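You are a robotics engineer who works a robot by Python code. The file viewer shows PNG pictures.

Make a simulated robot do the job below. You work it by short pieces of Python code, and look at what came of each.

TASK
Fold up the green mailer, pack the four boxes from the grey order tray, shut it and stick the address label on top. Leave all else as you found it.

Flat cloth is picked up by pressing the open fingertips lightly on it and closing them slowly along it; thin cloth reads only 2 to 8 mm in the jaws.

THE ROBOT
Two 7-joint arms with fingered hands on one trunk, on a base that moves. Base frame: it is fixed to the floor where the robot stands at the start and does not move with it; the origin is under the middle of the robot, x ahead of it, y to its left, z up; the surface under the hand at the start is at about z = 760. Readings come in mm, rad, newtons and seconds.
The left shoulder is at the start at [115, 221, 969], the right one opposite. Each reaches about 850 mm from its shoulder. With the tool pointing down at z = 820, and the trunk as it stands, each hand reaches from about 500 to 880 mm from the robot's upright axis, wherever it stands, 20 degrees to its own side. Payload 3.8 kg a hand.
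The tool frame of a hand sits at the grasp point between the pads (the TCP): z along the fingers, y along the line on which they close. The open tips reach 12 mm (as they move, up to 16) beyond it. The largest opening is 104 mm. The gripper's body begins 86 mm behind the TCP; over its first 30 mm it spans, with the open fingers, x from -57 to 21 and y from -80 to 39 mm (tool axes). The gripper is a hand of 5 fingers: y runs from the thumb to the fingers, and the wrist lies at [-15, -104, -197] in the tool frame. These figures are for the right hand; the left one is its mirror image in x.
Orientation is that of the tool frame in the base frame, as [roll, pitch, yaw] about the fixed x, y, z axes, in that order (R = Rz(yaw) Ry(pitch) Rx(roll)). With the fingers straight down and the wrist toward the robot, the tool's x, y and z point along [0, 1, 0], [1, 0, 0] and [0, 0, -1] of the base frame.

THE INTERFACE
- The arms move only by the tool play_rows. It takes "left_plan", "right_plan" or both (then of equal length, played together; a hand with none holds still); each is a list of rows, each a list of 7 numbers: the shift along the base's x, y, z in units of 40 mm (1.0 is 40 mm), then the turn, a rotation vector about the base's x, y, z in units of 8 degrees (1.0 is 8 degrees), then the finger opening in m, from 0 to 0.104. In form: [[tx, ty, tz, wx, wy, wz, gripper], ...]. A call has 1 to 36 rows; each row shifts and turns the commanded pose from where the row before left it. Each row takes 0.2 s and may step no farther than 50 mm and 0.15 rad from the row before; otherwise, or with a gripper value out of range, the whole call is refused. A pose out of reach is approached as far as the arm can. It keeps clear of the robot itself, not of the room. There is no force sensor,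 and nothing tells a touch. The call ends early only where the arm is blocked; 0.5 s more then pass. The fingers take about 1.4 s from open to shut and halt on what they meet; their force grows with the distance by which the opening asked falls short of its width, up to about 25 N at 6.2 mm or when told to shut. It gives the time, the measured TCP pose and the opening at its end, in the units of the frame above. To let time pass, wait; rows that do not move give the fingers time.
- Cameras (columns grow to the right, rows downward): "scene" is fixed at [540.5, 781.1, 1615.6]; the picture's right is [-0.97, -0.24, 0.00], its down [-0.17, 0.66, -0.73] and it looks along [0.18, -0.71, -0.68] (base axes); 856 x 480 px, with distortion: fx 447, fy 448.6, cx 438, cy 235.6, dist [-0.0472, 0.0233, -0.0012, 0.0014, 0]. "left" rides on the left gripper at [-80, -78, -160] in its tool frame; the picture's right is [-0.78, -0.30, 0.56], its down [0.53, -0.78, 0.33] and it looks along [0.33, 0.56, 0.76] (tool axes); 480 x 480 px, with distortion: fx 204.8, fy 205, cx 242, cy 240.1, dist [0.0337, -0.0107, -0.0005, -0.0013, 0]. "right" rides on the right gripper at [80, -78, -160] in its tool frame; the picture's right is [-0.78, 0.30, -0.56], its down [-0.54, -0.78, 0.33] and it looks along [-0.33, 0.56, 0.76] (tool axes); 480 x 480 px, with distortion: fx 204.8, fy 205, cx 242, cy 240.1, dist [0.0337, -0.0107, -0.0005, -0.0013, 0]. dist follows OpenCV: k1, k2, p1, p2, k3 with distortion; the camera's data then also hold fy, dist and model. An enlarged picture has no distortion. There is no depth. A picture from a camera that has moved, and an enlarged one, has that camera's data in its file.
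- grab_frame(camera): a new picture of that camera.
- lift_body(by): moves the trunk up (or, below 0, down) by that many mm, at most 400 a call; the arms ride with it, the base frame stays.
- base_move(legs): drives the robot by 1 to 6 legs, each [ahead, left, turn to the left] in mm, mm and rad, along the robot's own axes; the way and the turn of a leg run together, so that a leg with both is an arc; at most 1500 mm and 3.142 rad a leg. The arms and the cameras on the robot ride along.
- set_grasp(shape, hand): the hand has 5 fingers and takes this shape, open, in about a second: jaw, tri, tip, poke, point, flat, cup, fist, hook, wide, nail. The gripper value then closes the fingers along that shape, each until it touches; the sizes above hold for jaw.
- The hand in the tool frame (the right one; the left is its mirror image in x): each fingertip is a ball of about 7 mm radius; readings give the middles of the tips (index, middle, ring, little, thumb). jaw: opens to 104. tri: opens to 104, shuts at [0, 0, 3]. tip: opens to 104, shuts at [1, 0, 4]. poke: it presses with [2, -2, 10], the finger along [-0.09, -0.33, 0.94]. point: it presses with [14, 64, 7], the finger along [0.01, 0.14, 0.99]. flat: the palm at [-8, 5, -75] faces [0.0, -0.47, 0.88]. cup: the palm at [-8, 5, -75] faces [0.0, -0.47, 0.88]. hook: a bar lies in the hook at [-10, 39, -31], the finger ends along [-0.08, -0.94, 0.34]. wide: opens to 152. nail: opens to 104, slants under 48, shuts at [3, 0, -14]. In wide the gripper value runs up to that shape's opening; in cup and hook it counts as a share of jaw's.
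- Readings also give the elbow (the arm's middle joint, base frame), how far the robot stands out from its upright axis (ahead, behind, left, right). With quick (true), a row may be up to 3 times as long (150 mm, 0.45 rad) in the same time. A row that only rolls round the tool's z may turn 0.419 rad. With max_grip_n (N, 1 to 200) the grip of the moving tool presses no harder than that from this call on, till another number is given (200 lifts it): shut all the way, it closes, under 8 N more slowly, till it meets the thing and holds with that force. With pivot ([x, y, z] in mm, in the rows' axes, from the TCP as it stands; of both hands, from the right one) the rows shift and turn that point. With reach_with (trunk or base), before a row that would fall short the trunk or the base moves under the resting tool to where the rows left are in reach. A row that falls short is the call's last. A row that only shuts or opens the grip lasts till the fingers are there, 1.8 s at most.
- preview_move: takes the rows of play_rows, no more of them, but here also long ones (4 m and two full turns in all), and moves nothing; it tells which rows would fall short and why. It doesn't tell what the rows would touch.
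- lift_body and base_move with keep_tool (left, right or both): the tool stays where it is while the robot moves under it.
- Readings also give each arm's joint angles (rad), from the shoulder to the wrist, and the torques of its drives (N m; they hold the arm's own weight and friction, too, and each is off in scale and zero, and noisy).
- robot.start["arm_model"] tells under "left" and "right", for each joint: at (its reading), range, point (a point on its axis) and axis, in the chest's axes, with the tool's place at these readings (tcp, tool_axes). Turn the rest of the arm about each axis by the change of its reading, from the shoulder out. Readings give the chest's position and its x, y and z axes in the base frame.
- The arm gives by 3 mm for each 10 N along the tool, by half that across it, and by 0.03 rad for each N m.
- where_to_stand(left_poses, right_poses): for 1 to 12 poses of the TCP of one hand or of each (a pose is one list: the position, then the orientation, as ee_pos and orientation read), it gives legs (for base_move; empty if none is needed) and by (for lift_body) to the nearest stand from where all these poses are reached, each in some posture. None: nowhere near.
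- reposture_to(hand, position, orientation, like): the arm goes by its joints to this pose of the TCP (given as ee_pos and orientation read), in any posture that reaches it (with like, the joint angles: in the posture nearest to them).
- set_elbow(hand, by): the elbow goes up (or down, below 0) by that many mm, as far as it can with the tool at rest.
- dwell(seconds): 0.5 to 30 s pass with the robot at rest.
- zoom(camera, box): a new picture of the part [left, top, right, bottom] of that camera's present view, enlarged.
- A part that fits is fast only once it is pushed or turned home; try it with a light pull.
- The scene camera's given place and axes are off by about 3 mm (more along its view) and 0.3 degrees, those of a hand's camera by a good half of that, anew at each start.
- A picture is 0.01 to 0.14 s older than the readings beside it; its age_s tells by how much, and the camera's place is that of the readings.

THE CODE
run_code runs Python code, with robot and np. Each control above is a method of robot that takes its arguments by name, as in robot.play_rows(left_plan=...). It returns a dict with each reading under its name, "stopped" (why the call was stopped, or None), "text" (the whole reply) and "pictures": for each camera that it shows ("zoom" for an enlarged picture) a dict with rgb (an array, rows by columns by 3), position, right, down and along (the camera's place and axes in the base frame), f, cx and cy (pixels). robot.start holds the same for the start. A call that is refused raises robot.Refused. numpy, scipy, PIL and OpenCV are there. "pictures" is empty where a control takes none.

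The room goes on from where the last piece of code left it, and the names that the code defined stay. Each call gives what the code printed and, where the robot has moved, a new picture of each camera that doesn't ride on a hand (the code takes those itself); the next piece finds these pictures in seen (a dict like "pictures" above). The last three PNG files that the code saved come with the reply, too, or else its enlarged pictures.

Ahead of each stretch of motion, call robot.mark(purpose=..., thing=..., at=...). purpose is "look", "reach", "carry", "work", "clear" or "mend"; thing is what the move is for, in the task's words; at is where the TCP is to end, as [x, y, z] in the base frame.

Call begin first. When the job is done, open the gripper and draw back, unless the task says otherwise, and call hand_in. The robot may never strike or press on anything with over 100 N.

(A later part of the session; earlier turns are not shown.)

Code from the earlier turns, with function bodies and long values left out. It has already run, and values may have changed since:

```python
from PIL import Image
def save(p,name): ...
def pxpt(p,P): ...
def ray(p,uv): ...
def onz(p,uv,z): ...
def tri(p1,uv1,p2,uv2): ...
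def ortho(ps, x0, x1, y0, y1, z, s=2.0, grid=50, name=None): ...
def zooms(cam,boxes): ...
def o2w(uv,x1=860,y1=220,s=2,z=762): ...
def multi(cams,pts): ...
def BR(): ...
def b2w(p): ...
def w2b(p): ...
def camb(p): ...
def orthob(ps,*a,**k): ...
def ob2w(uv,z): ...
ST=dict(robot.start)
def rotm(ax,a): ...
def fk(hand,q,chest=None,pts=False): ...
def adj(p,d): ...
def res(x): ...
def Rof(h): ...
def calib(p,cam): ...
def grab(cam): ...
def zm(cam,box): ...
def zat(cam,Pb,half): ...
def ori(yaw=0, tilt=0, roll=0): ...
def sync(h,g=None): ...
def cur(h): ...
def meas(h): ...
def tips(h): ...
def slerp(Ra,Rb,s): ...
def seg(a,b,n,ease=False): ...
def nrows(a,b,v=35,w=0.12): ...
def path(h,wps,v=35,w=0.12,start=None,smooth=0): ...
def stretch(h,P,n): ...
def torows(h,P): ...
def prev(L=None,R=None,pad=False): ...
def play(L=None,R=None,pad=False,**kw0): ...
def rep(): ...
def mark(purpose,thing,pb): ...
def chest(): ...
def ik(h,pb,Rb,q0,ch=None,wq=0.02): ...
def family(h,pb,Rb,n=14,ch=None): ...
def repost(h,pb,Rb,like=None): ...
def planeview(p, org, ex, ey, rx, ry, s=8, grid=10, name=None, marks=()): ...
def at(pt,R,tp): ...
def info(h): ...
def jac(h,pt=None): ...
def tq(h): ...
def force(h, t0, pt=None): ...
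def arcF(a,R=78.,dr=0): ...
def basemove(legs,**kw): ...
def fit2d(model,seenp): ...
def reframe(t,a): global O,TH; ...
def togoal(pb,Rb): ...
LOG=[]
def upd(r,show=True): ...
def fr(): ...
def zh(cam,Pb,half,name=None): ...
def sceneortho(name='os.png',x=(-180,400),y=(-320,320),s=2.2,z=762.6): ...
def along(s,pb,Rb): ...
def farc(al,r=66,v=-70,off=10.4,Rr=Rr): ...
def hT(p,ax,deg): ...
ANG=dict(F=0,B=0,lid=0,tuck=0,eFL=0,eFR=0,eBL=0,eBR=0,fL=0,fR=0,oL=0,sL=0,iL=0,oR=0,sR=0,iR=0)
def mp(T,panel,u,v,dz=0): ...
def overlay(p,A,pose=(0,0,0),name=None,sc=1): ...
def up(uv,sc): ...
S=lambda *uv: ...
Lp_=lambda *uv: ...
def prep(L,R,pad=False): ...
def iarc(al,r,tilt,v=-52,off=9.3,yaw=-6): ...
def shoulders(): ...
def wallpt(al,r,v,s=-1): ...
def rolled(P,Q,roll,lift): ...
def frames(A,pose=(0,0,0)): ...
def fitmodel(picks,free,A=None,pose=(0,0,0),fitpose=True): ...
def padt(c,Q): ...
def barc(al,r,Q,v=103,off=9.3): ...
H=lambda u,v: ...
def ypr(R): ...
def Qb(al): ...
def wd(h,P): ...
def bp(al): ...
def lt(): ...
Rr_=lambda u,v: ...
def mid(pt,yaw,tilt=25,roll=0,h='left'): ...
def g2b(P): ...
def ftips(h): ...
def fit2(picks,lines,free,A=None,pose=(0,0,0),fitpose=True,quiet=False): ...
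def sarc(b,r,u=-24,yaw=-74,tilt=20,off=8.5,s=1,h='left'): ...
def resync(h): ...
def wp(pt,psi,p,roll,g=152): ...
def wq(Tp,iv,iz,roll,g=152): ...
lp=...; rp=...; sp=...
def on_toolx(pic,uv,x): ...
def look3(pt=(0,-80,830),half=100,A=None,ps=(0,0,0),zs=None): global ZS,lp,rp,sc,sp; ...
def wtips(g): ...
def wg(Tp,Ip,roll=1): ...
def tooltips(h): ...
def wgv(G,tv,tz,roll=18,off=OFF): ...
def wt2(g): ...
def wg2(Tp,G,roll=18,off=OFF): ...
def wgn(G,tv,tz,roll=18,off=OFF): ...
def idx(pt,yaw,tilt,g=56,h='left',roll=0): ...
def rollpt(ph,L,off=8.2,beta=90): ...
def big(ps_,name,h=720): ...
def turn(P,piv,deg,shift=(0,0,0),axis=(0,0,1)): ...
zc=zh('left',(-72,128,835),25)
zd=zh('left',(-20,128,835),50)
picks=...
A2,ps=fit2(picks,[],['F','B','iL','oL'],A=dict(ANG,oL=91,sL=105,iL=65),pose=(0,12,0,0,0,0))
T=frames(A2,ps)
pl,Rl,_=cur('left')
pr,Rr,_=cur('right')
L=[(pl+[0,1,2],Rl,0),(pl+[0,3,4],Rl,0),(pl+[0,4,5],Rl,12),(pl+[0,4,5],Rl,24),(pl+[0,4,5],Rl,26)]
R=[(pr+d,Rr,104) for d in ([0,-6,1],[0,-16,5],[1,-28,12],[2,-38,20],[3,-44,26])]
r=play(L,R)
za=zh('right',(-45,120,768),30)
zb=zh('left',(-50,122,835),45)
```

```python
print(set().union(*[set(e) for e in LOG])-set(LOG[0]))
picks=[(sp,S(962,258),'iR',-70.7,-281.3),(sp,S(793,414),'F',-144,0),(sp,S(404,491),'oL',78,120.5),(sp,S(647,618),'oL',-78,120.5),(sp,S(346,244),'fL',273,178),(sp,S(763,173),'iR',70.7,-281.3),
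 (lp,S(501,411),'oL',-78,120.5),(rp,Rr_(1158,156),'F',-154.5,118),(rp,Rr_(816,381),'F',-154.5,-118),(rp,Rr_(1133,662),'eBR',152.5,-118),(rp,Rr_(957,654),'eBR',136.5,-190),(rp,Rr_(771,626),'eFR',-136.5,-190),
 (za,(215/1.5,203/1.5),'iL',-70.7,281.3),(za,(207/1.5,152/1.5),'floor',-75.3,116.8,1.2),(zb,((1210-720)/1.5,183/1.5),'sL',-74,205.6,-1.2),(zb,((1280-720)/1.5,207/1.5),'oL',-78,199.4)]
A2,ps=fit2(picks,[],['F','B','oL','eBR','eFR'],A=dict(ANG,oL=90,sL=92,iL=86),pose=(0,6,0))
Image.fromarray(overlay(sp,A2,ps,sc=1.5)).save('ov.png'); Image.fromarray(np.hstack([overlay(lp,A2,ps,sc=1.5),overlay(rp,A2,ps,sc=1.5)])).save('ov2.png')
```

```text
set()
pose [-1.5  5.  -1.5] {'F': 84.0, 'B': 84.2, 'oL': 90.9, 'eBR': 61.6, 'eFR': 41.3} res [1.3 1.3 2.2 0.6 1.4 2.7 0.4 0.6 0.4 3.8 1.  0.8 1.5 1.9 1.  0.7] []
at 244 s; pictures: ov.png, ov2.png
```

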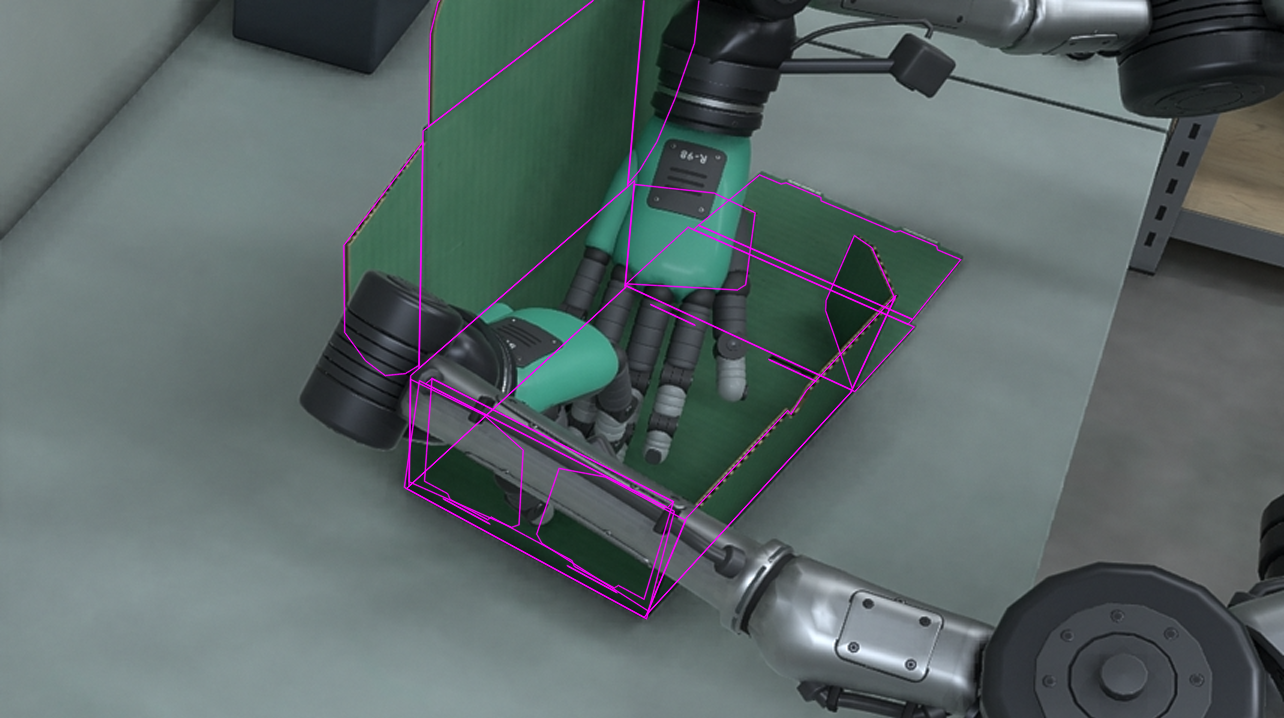

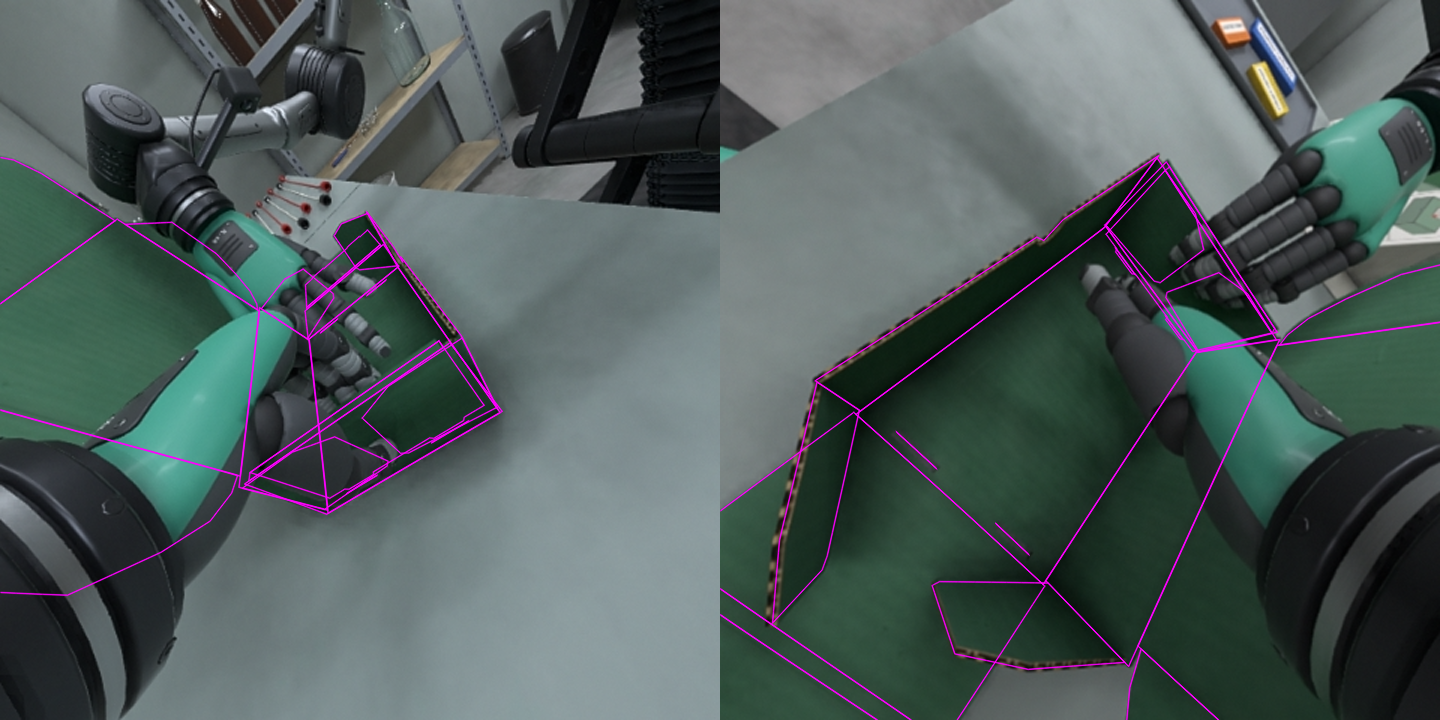

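```python
reframe((-1.5,5),np.radians(-1.5)); ANG.update(F=84,B=84,oL=90.5,sL=92,iL=87,eFR=41,eBR=62)
sync('left',0.026); sync('right',0.104); t=tips('left'); print(t.round(1))
p,R,g=cur('left'); tm=(t[1]-p)
Q=ori(-90,13); tp=np.array(ST['left_fingertips'][1])
PL=path('left',[(p+[0,0,30],R,g,16),(at((0,108,858),Q,tp),Q,g,14),(at((0,115.2,853),Q,tp),Q,g,10),(at((0,115.2,842.5),Q,tp),Q,g,4)])
mark('work','green mailer: top of the left wall',PL[-1][0]); r=play(PL)
print(tips('left').round(1)); print(r['text'][-300:])
za2=zh('right',(-43,115,768),30); zb=zh('right',(0,115,842),40); big([za2,zb],'z1.png')
```

```text
frame [ 474.8 -202.4    0. ] -26.1 edge [array([-208., -104.,  760.]), array([-276.,  189.,  760.])]
[[-21.3  94.6 821.1]
 [ -4.4  95.  820. ]
 [ 11.5  94.2 824.4]
 [ 27.9  93.8 836.2]
 [-13.  134.7 811.8]]
t 245.6
  left [ -9.5 135.4 847.6] err [1.2 1.3 5.7] [-0.4 -0.4 -0. ] w 25.2 q [ 1.22  0.64 -0.9   1.16  1.92 -1.59 -1.47] elbow [-326.  274.  992.]
  right [  5.9 -44.2 796.3] err [ 0.2 -0.  -0.6] [-0.1 -0.1  0.1] w 96.1 q [ 0.95  0.31 -0.74  1.54  1.06 -1.58 -0.76] elbow [-140. -364.  909.]
[[-16.3 115.5 848.7]
 [  1.4 116.6 848.8]
 [ 17.  116.6 853.3]
 [ 32.3 115.6 866. ]
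 [ -9.  154.6 839.7]]
t the tool's z of: [1.571, -4.189]
trunk travel left (down, up): [-185.0, 271.0]
robot x, y, heading: [-41.1, -145.2, -0.155]
stands out: [656.0, 384.0, 451.0, 368.0]
chest position: [-15.1, -147.5, 1119.6]
chest axes: [[0.9702, -0.1498, -0.1905], [0.1528, 0.9883, 0.0011], [0.1881, -0.0302, 0.9817]]
at 246 s; pictures: scene, z1.png
```

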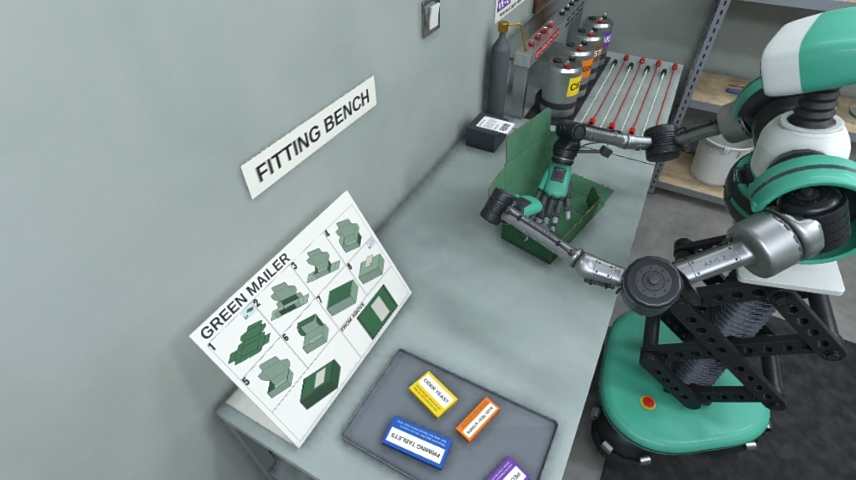

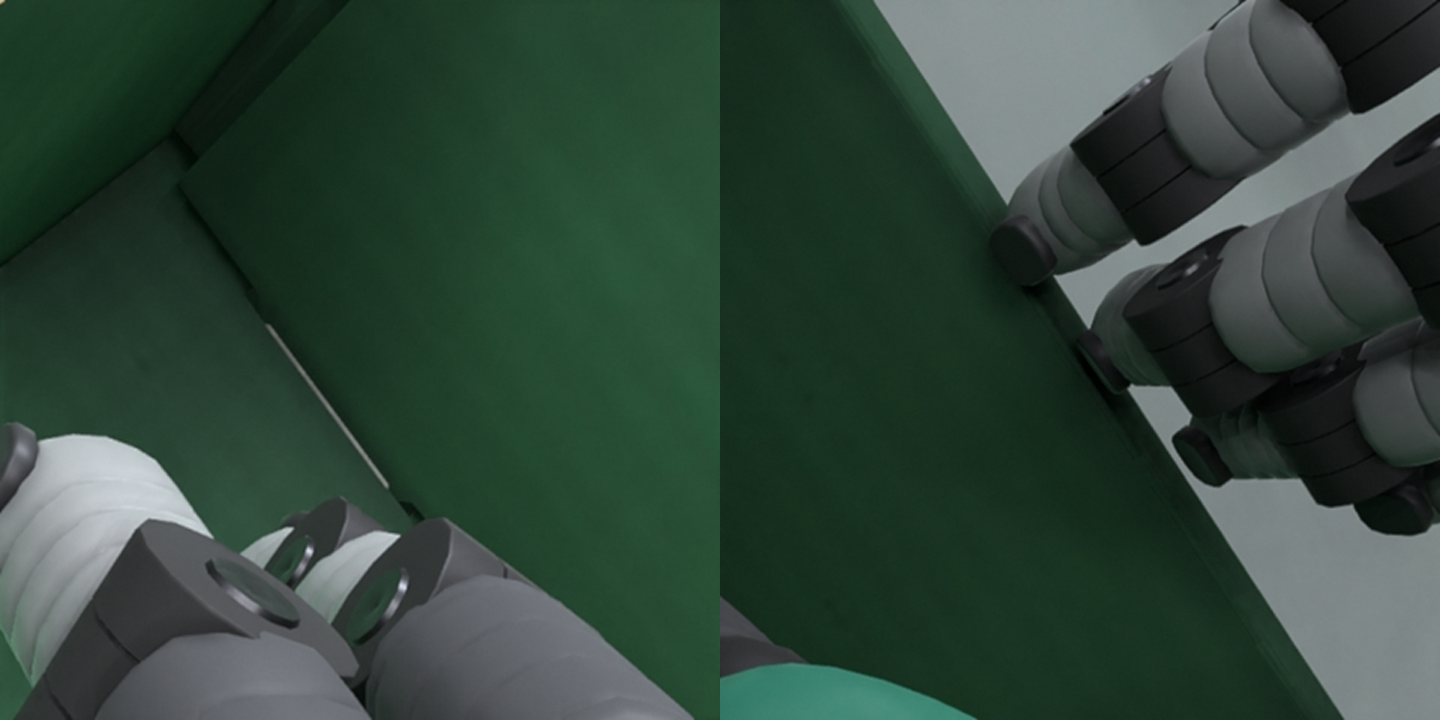

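```python
m=lambda pt,yaw,tilt,v=30: mid(pt,yaw,tilt,h='right')+(v,)
P1=path('right',[m((-8,30,858),102,-10,30),m((-20,-80,885),98,-5,42),m((-55,-183,868),95,4,42),m((-66,-196,808),95,5,28),m((-66,-186,800),95,5,14)],smooth=1)
P2=path('right',[m((-60,-150,800),95,5,18),m((-48,-130,800),95,5,14),m((-40,-112,800),95,5,12),m((-38,-94,800),95,5,10)],start=P1[-1])
print(len(P1),len(P2),[wd('right',P)[0] for P in P1[::3]])
r=prev(None,P1+P2)
P3=path('right',[m((-30,-200,800),85,10,35),m((-15,-300,790),75,16,35),m((-12,-305,771),75,16,15),m((-12,-250,771),75,16,15)],start=P2[-1])
r2=prev(None,P1+P2+P3)
if 'fall short' not in r['text']:
    mark('reach','green mailer: front right ear',P1[-1][0]); r=play(None,P1)
    mark('work','green mailer: front right ear',P2[-1][0]); r=play(None,P2)
    print(tips('right').round(0))
    look3((0,-80,830),110,A=dict(ANG,eFR=135))
```

```text
13 9 [np.float64(484.0), np.float64(439.0), np.float64(381.0), np.float64(364.0), np.float64(374.0)]
preview 22 rows: every row is in reach
right fingertips at the last pose, as now bent (base frame): [[375.0, -270.0, 798.0], [398.0, -271.0, 790.0], [417.0, -286.0, 798.0], [430.0, -314.0, 809.0], [334.0, -298.0, 817.0]]
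preview 34 rows: every row is in reach
right fingertips at the last pose, as now bent (base frame): [[330.0, -414.0, 767.0], [353.0, -422.0, 761.0], [365.0, -443.0, 768.0], [366.0, -475.0, 774.0], [280.0, -429.0, 779.0]]
t 249.3
  left [ -9.4 135.4 847.7] err [1.3 1.2 5.8] [-1.1 -1.   0.1] w 24.5 q [ 1.21  0.64 -0.89  1.16  1.93 -1.59 -1.48] elbow [-326.  272.  988.]
  right [ -68.2 -290.   765.1] err [ 0.5 -1.8 -7.6] [ 0.  -0.1 -0. ] w 96.1 q [-0.08  0.78  0.14  2.11  1.44 -1.41 -1.06] elbow [-324. -572.  897.]
t 251.6
  left [ -9.2 135.8 847.7] err [1.5 1.6 5.8] [-1.1 -1.   0.1] w 24.7 q [ 1.21  0.64 -0.89  1.16  1.93 -1.59 -1.48] elbow [-326.  272.  988.]
  right [ -41.2 -196.8  765.4] err [-0.5 -0.6 -7.3] [ 0.   0.1 -0.1] w 96.1 q [ 0.26  0.67 -0.2   2.01  1.28 -1.39 -0.88] elbow [-265. -521.  873.]
[[ -60. -104.  798.]
 [ -38.  -98.  786.]
 [ -17.  -99.  799.]
 [   7. -121.  809.]
 [ -85. -148.  817.]]
at 252 s; pictures: scene, ov.png, ov2.png
```

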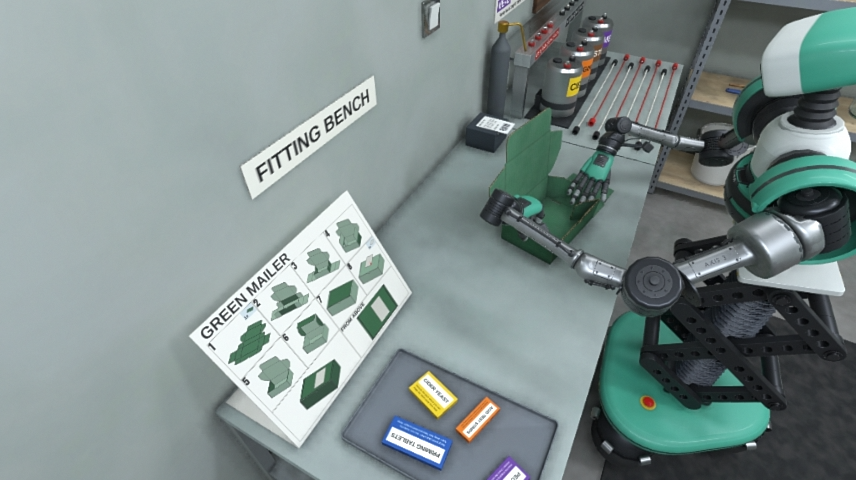

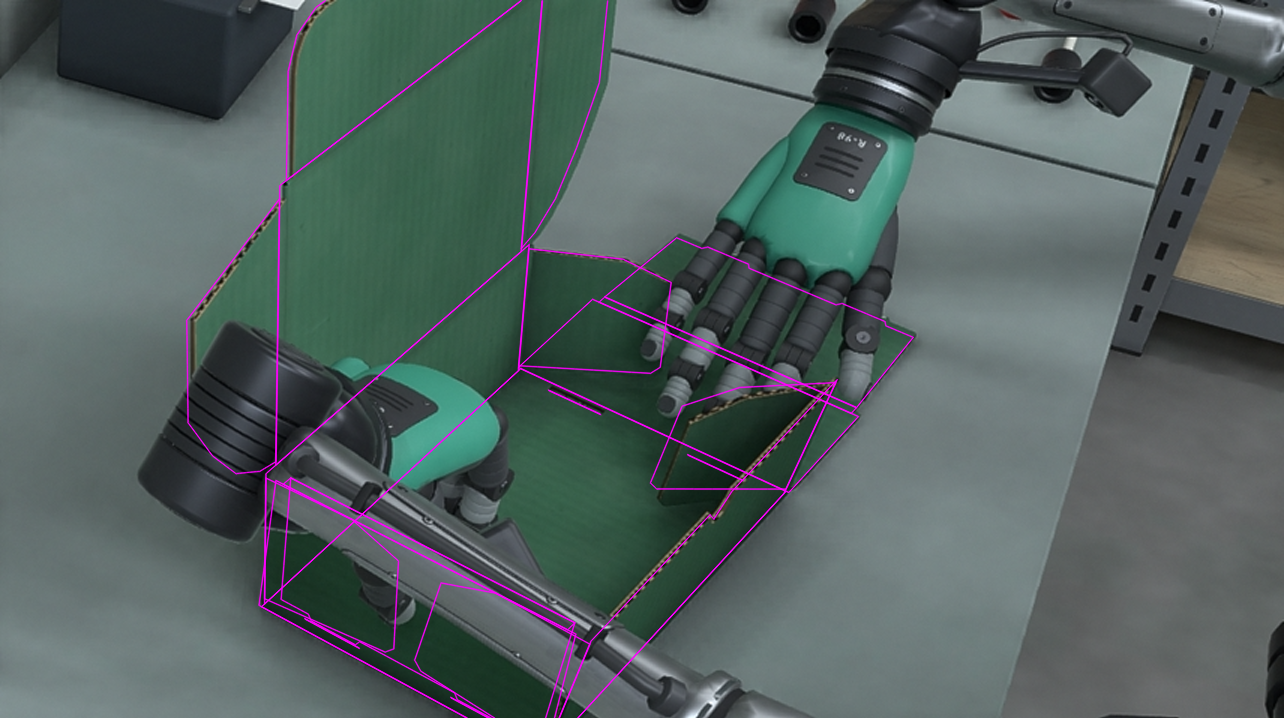

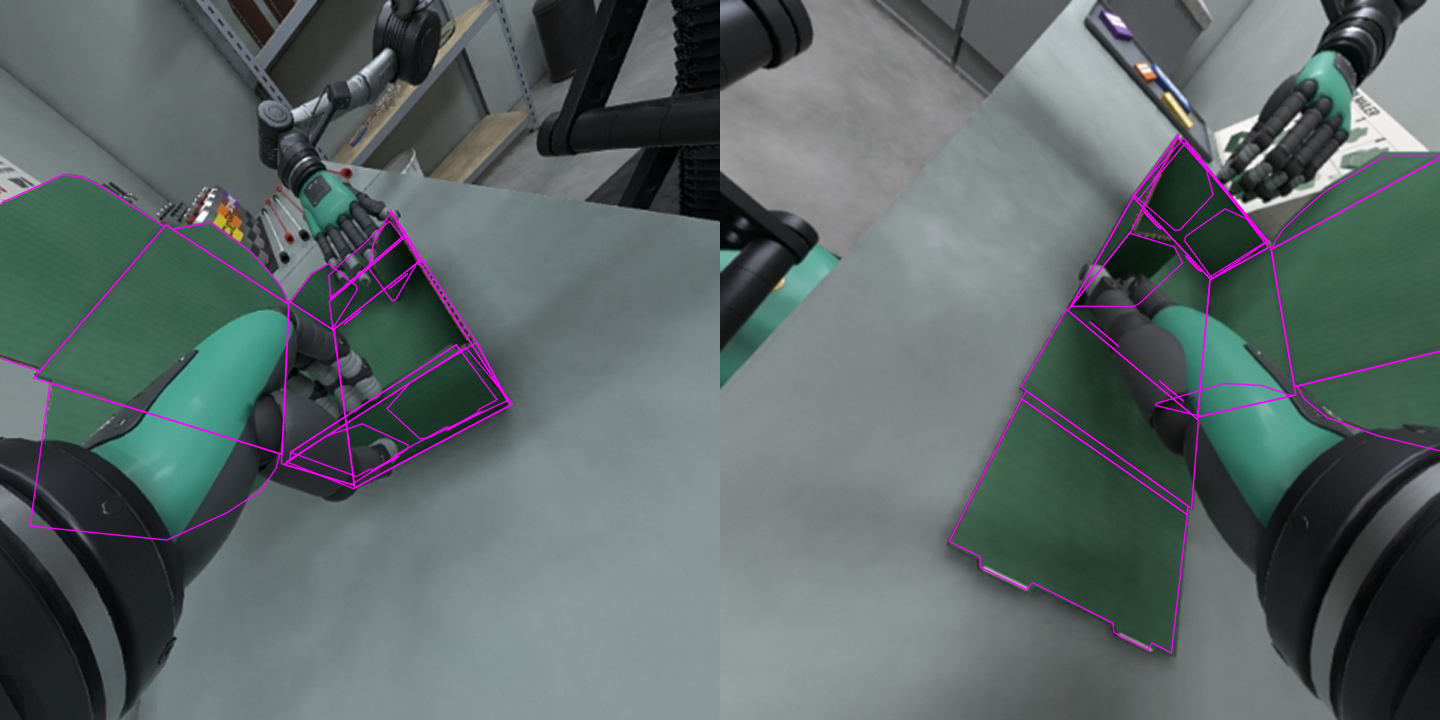

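```python
for e in LOG[-4:]: print(e['time_s'],np.round(e['left_joint torques'],1))
print((ftips('left')-tips('left')).mean(0).round(1),(ftips('right')-tips('right')).mean(0).round(1))
resync('right'); resync('left')
P3=path('right',[m((-36,-135,800),93,6,22),m((-28,-215,802),85,10,38),m((-15,-300,790),75,16,35),m((-12,-308,778),75,16,12)],smooth=1)
p,R,g=cur('left')
PL=path('left',[((p[0],p[1],862),R,g,16),((-12,90,885),ori(-90,8),50,35),((-17,-60,885),ori(-90,0),76,42),((-17,-118,868),ori(-90,0),76,30)],smooth=1)
print(len(P3),len(PL)); r=prev(PL,P3,pad=True)
if 'fall short' not in r['text']:
    mark('reach','green mailer: right ears and side wall',PL[-1][0]); r=play(PL,P3,pad=True)
    print(tips('right').round(0)); print(tips('left').round(0))
    look3((0,-110,830),110,A=dict(ANG,eFR=70),zs=[('right',(0,-140,800),70)])
```

```text
243.6 [16.9  2.3  6.3  3.7  1.  -0.1  0. ]
245.6 [12.6  1.8  3.2  1.4 -0.8 -0.   0. ]
249.3 [ 6.4  1.8 -0.8  0.8 -2.5  0.2 -0.2]
251.6 [ 6.   1.2 -0.8  0.9 -2.3  0.3 -0.1]
[ -1.7  -0.6 -13.1] [ 1.2 -0.3  0.2]
resync right [ 0.7 -0.9 -7.2]
resync left [-0.3  1.  -7.3]
10 11
preview 11 rows: every row is in reach
left fingertips at the last pose, as now bent (base frame): [[394.0, -316.0, 865.0], [409.0, -323.0, 865.0], [423.0, -330.0, 869.0], [435.0, -340.0, 882.0], [417.0, -282.0, 866.0]]
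right fingertips at the last pose, as now bent (base frame): [[305.0, -466.0, 781.0], [327.0, -475.0, 771.0], [340.0, -493.0, 783.0], [340.0, -526.0, 789.0], [255.0, -480.0, 793.0]]
t 255.1
  left [ -18.  -118.4  869.7] err [-1.  -0.4  1.7] [-0.  -0.2  0. ] w 78.4 q [ 1.33  0.28 -1.15  1.5   1.58 -1.35 -0.8 ] elbow [-255.  190.  991.]
  right [ -47.3 -397.5  731.6] err [ 0.4 -1.1 -0.3] [-0.1  0.  -0.1] w 96.1 q [-0.35  0.58  0.53  1.92  1.61 -1.32 -1.31] elbow [-405. -559.  888.]
[[ -37. -311.  782.]
 [ -11. -309.  774.]
 [   7. -322.  782.]
 [  21. -352.  788.]
 [ -75. -347.  792.]]
[[ -23. -163.  865.]
 [  -6. -164.  865.]
 [  10. -163.  871.]
 [  24. -164.  883.]
 [ -18.  -72.  867.]]
at 255 s; pictures: scene, ov.png, ov2.png, z1.png
```

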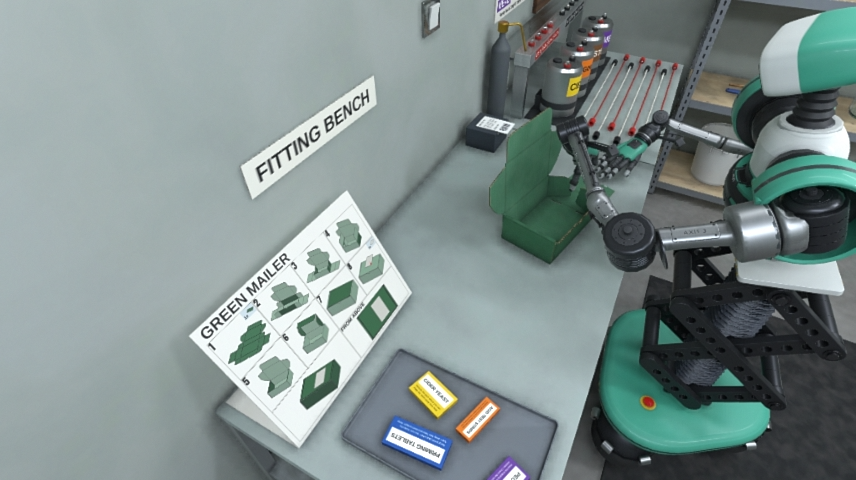

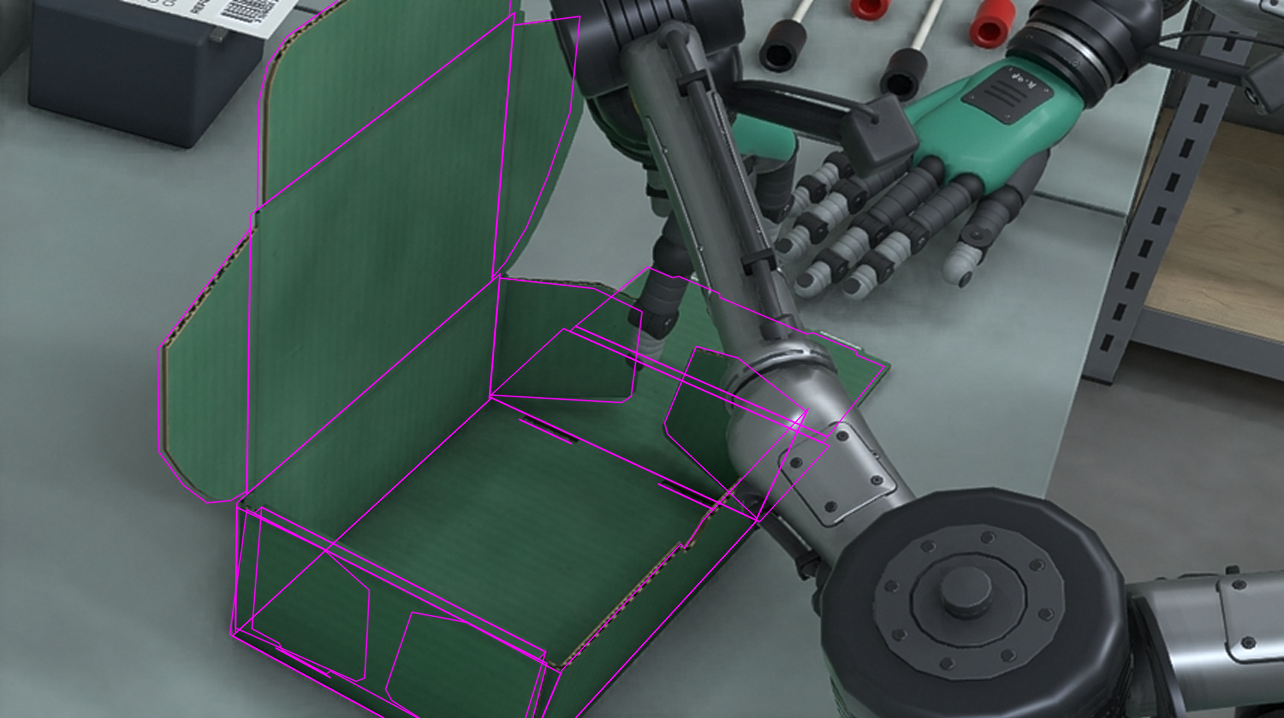

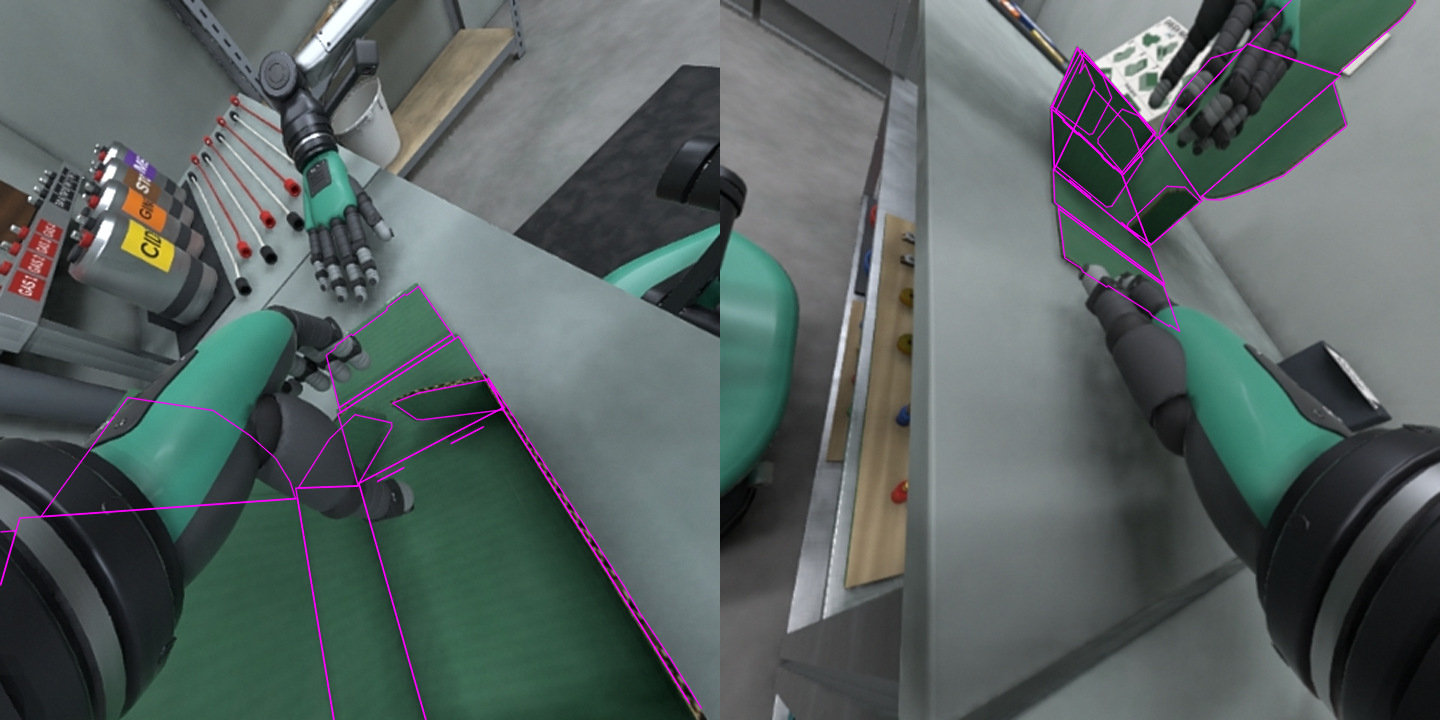

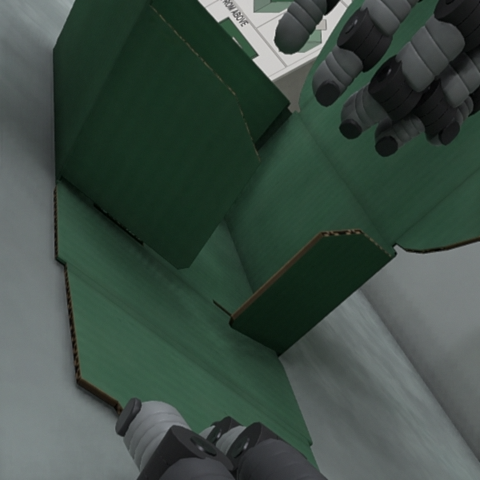

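```python
sync('left',0.076)
Q=ori(-90,0,-7)
PL=path('left',[((-14,-118,830),Q,76,22),((-14,-118,811),Q,76,14)])+[(np.array([-16,-118,810.]),Q,62),(np.array([-19,-118,810.]),Q,48),(np.array([-22,-118,810.]),Q,34),(np.array([-22,-118,810.]),Q,22)]
r=prev(PL)
if 'fall short' not in r['text']:
    mark('work','green mailer: right ears',PL[-1][0]); r=play(PL); r=play([(PL[-1][0],Q,0)],max_grip_n=200)
    print(tips('left').round(0))
    look3((0,-110,830),110,A=dict(ANG,eFR=90,eBR=90),zs=[('right',(0,-120,800),70),('left',(-10,-120,815),60)])
```

```text
preview 8 rows: every row is in reach
left fingertips at the last pose, as now bent (base frame): [[379.0, -335.0, 806.0], [394.0, -344.0, 804.0], [409.0, -351.0, 805.0], [424.0, -358.0, 816.0], [424.0, -257.0, 806.0]]
t 257.9
  left [ -21.  -117.2  810.6] err [1.  0.8 0.6] [-0.1 -0.   0.1] w 16.3 q [ 1.26  0.22 -1.18  1.33  1.6  -1.36 -0.88] elbow [-257.  175.  973.]
  right [ -47.5 -397.3  731.2] err [ 0.2 -1.  -0.7] [-0.1  0.  -0.1] w 96.1 q [-0.35  0.58  0.53  1.92  1.61 -1.32 -1.31] elbow [-405. -559.  888.]
t 258.8
  left [ -22.2 -116.6  809. ] err [-0.2  1.4 -1. ] [-0.1  0.1 -0. ] w 10.8 q [ 1.26  0.23 -1.18  1.33  1.6  -1.36 -0.89] elbow [-256.  174.  974.]
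  right [ -47.4 -397.2  731.2] err [ 0.3 -0.8 -0.7] [-0.1  0.1 -0. ] w 96.1 q [-0.35  0.58  0.53  1.92  1.61 -1.32 -1.31] elbow [-405. -559.  888.]
[[ -28. -124.  807.]
 [ -13. -127.  805.]
 [   4. -124.  807.]
 [  22. -157.  815.]
 [ -23. -113.  810.]]
at 259 s; pictures: scene, ov.png, ov2.png, z1.png
```

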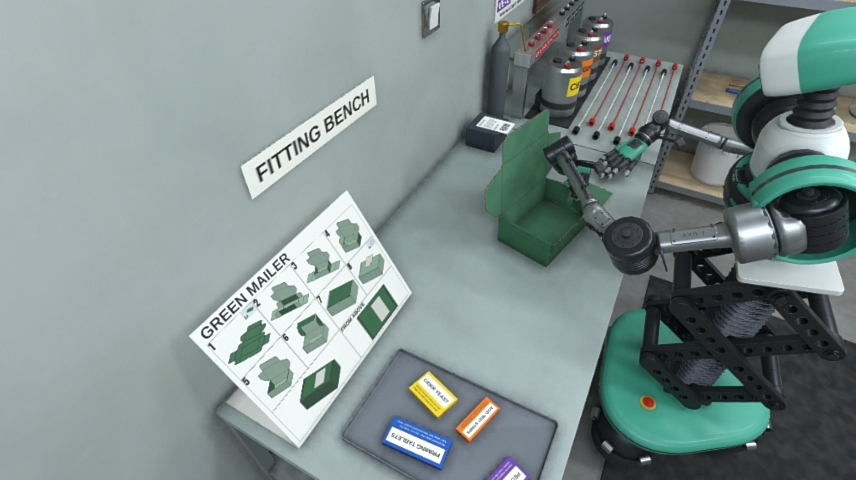

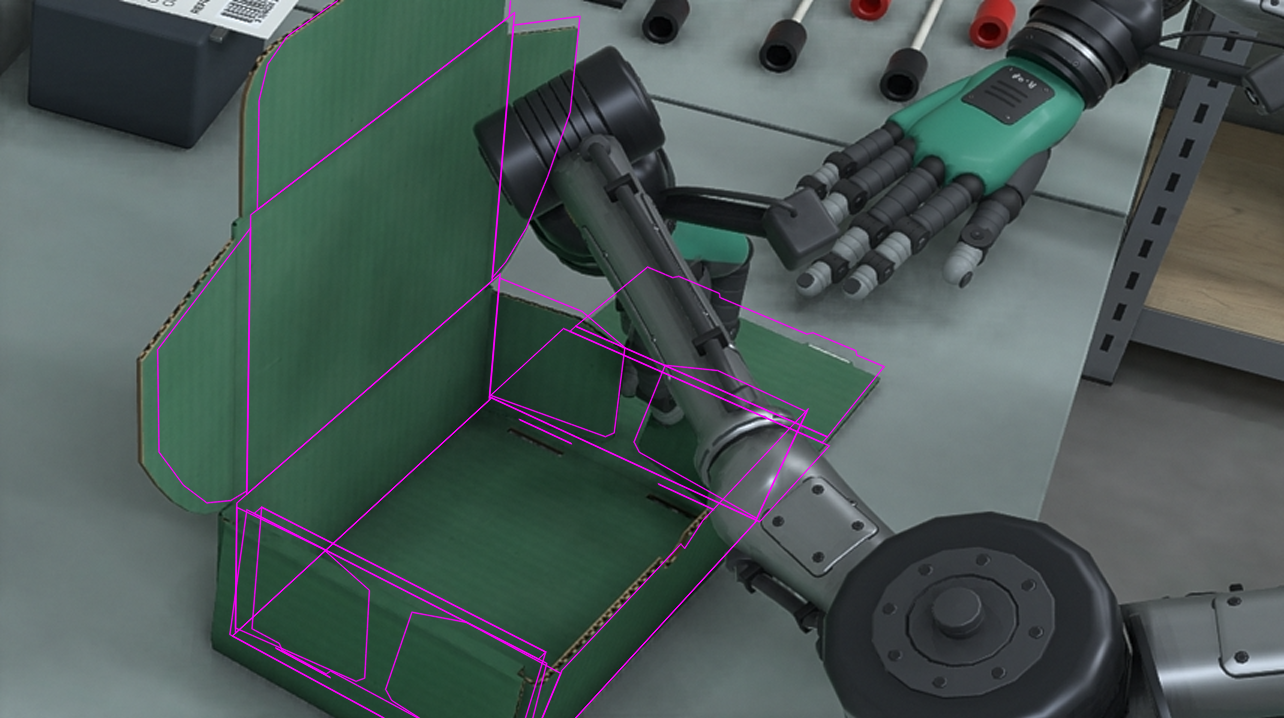

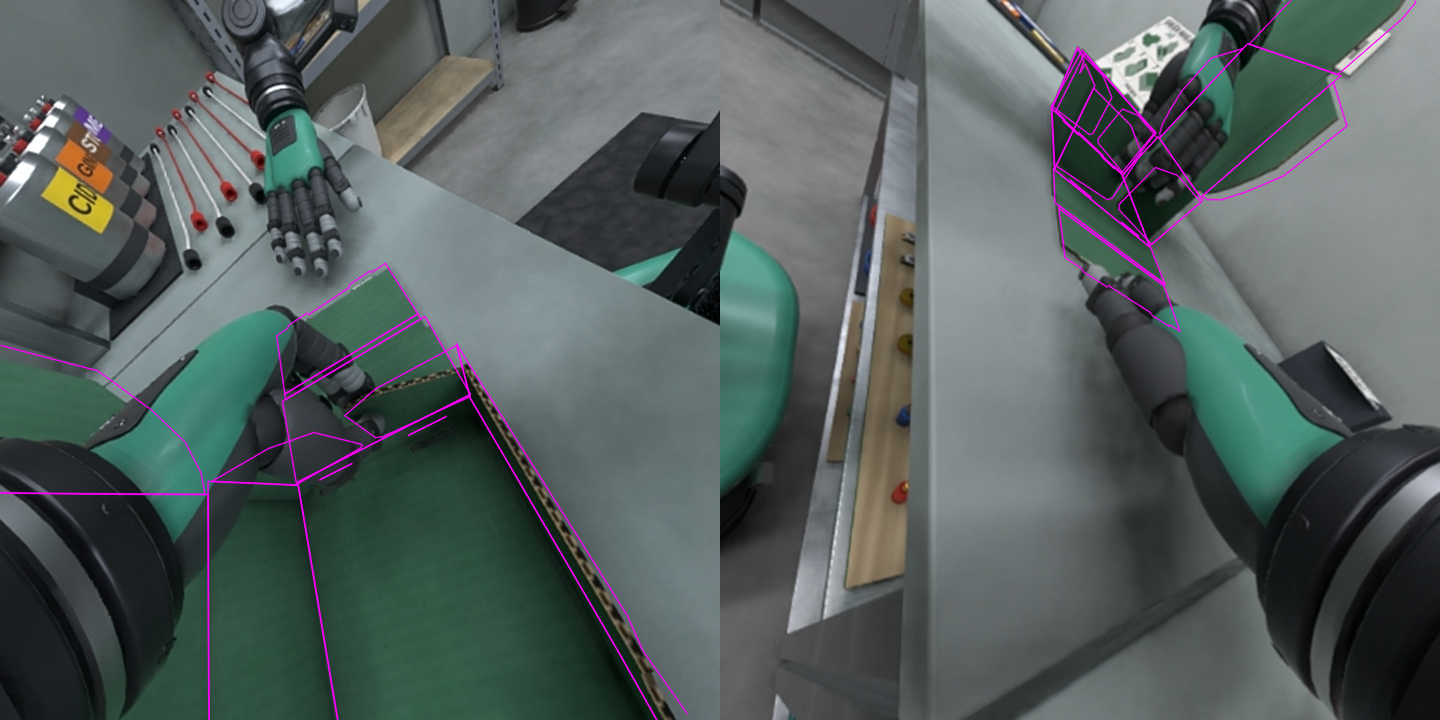

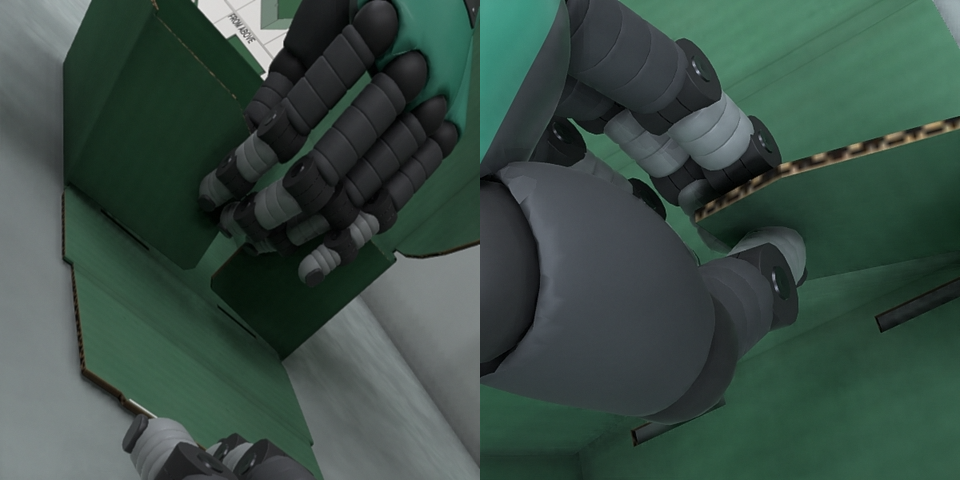

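```python
Z0,Z1=ZS
picks=[(sp,S(138,360),'fL',273,178),(sp,S(139,462),'fL',220,178),(sp,S(212,648),'oL',78,120.5),(sp,S(496,287),'eBR',152.5,-118),(sp,S(879,378),'iR',-70.7,-281.3),(sp,S(668,563),'F',-144,0),(sp,S(535,680),'F',-154.5,118),(sp,S(510,431),'floor',56,-114),(sp,S(562,452),'floor',25,-114),
 (Z0,(212,287),'eBR',84,-190),(Z0,(193,268),'eFR',-84,-190),(Z0,(82,372),'iR',-70.7,-281.3),(Z0,(65,190),'oR',-78,-120.5),(Z0,(284,358),'eBR',79.8,-118),(Z1,(216,217),'eFR',-136.5,-190),(Z1,(303,170),'eFR',-149,-165),(Z1,(400,325),'floor',-25,-114),(Z1,(154,437),'floor',56,-114)]
A2,ps=fit2(picks,[],['F','B','eBR','eFR'],A=dict(ANG,eFR=80,eBR=80),pose=(3,12,0))
Image.fromarray(overlay(sp,A2,ps,sc=1.5)).save('ov.png'); big([overlay(Z0,A2,ps,sc=1.5),overlay(Z1,A2,ps,sc=1.5)],'z1.png'); print(ST['left_fingertips'])
T=frames(A2,ps); print(mp(T,'eBR',110,-190).round(1),mp(T,'eFR',-110,-190).round(1))
```

```text
pose [ 1.1 11.7 -0.9] {'F': 85.3, 'B': 84.8, 'eBR': 77.9, 'eFR': 77.6} res [1.1 0.9 2.4 2.2 1.  1.9 0.7 0.8 1.4 1.9 0.9 0.7 0.7 1.  1.  0.6 1.6 1.8] []
[[-5.4, 7.7, 2.7], [9.6, 10.9, 3.0], [26.7, 7.7, -1.0], [43.1, 40.3, -11.7], [-1.1, -3.7, -0.5]]
[   8.5 -121.6  801.4] [ -10.1 -121.6  800.7]
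at 259 s; pictures: ov.png, z1.png
```

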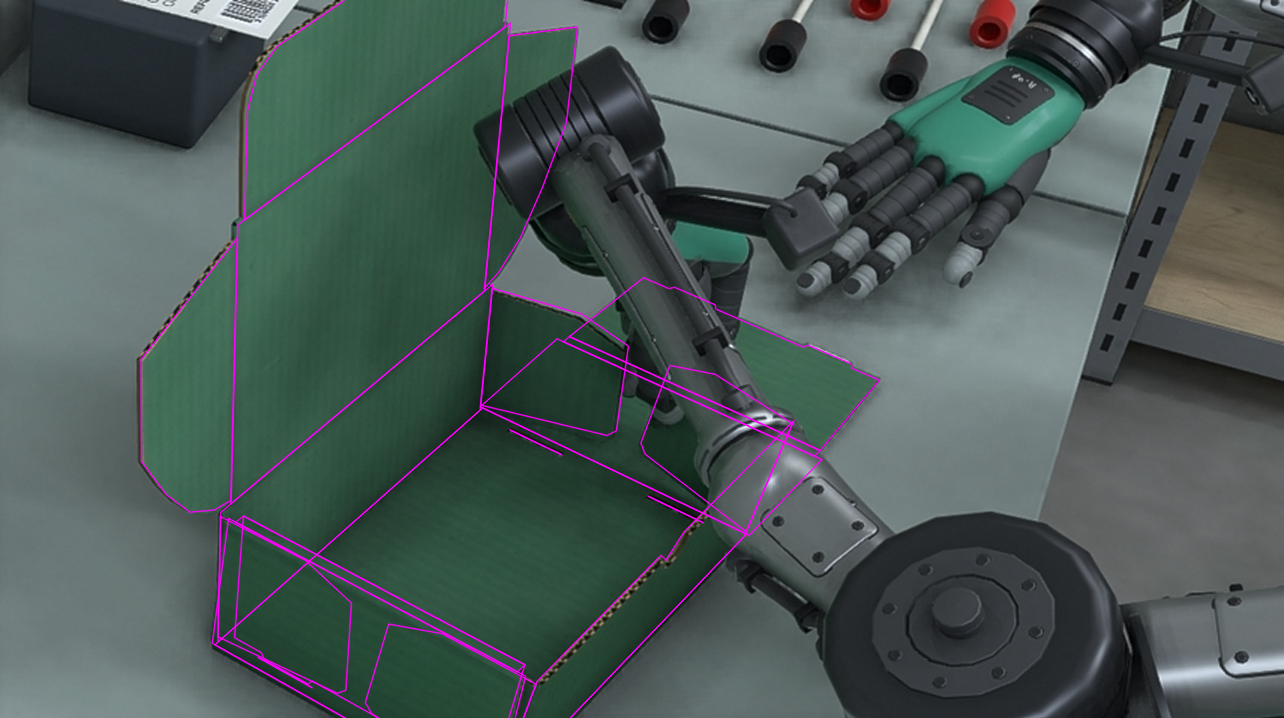

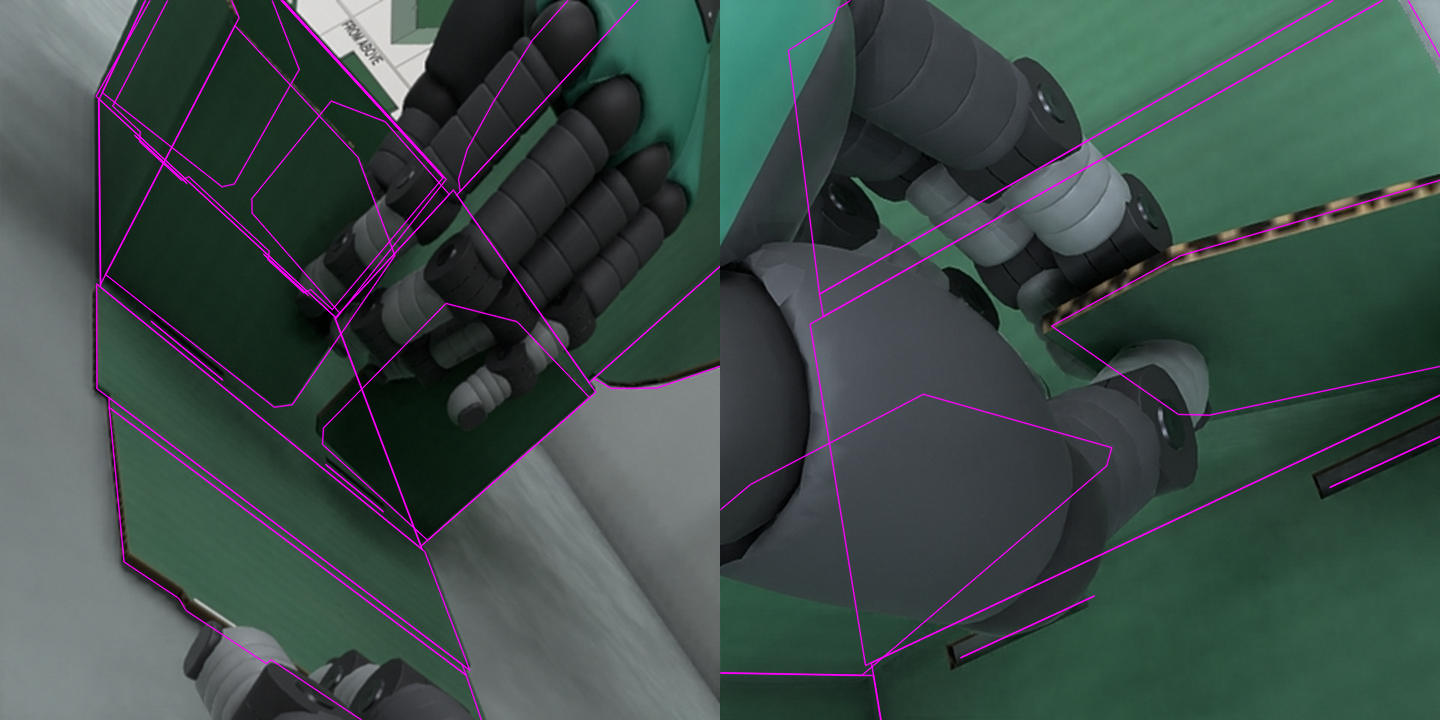

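```python
sync('left',0.0); P0=cur('left'); th=tips('left')[4]
PL=[turn(P0,th,13*s,(0,3*s,20*s)) for s in np.linspace(0,1,6)[1:]]
r=prev(PL)
if 'fall short' not in r['text']:
    mark('work','green mailer: lift right end',PL[-1][0]); r=play(PL)
    print(tips('left').round(0))
    look3((0,-110,830),110,A=dict(A2,eFR=88,eBR=88),ps=(1,8,-1,10,-4.5,0),zs=[('right',(0,-150,800),80),('left',(-10,-120,835),60)])
```

```text
preview 5 rows: every row is in reach
left fingertips at the last pose, as now bent (base frame): [[399.0, -303.0, 827.0], [413.0, -309.0, 825.0], [431.0, -310.0, 826.0], [440.0, -345.0, 835.0], [406.0, -292.0, 829.0]]
t 260.3
  left [ -19.7 -113.   830.1] err [1.7 0.2 1.1] [0.2 0.2 0.1] w 6.5 q [ 1.27  0.31 -1.18  1.48  1.54 -1.26 -0.6 ] elbow [-266.  198.  978.]
  right [ -47.4 -397.2  731.1] err [ 0.3 -0.8 -0.8] [-0.1  0.1 -0. ] w 96.1 q [-0.35  0.58  0.53  1.92  1.61 -1.32 -1.31] elbow [-405. -559.  888.]
[[ -27. -122.  828.]
 [  -8. -115.  828.]
 [   7. -113.  826.]
 [  31. -141.  836.]
 [ -21. -111.  831.]]
at 261 s; pictures: scene, ov.png, ov2.png, z1.png
```

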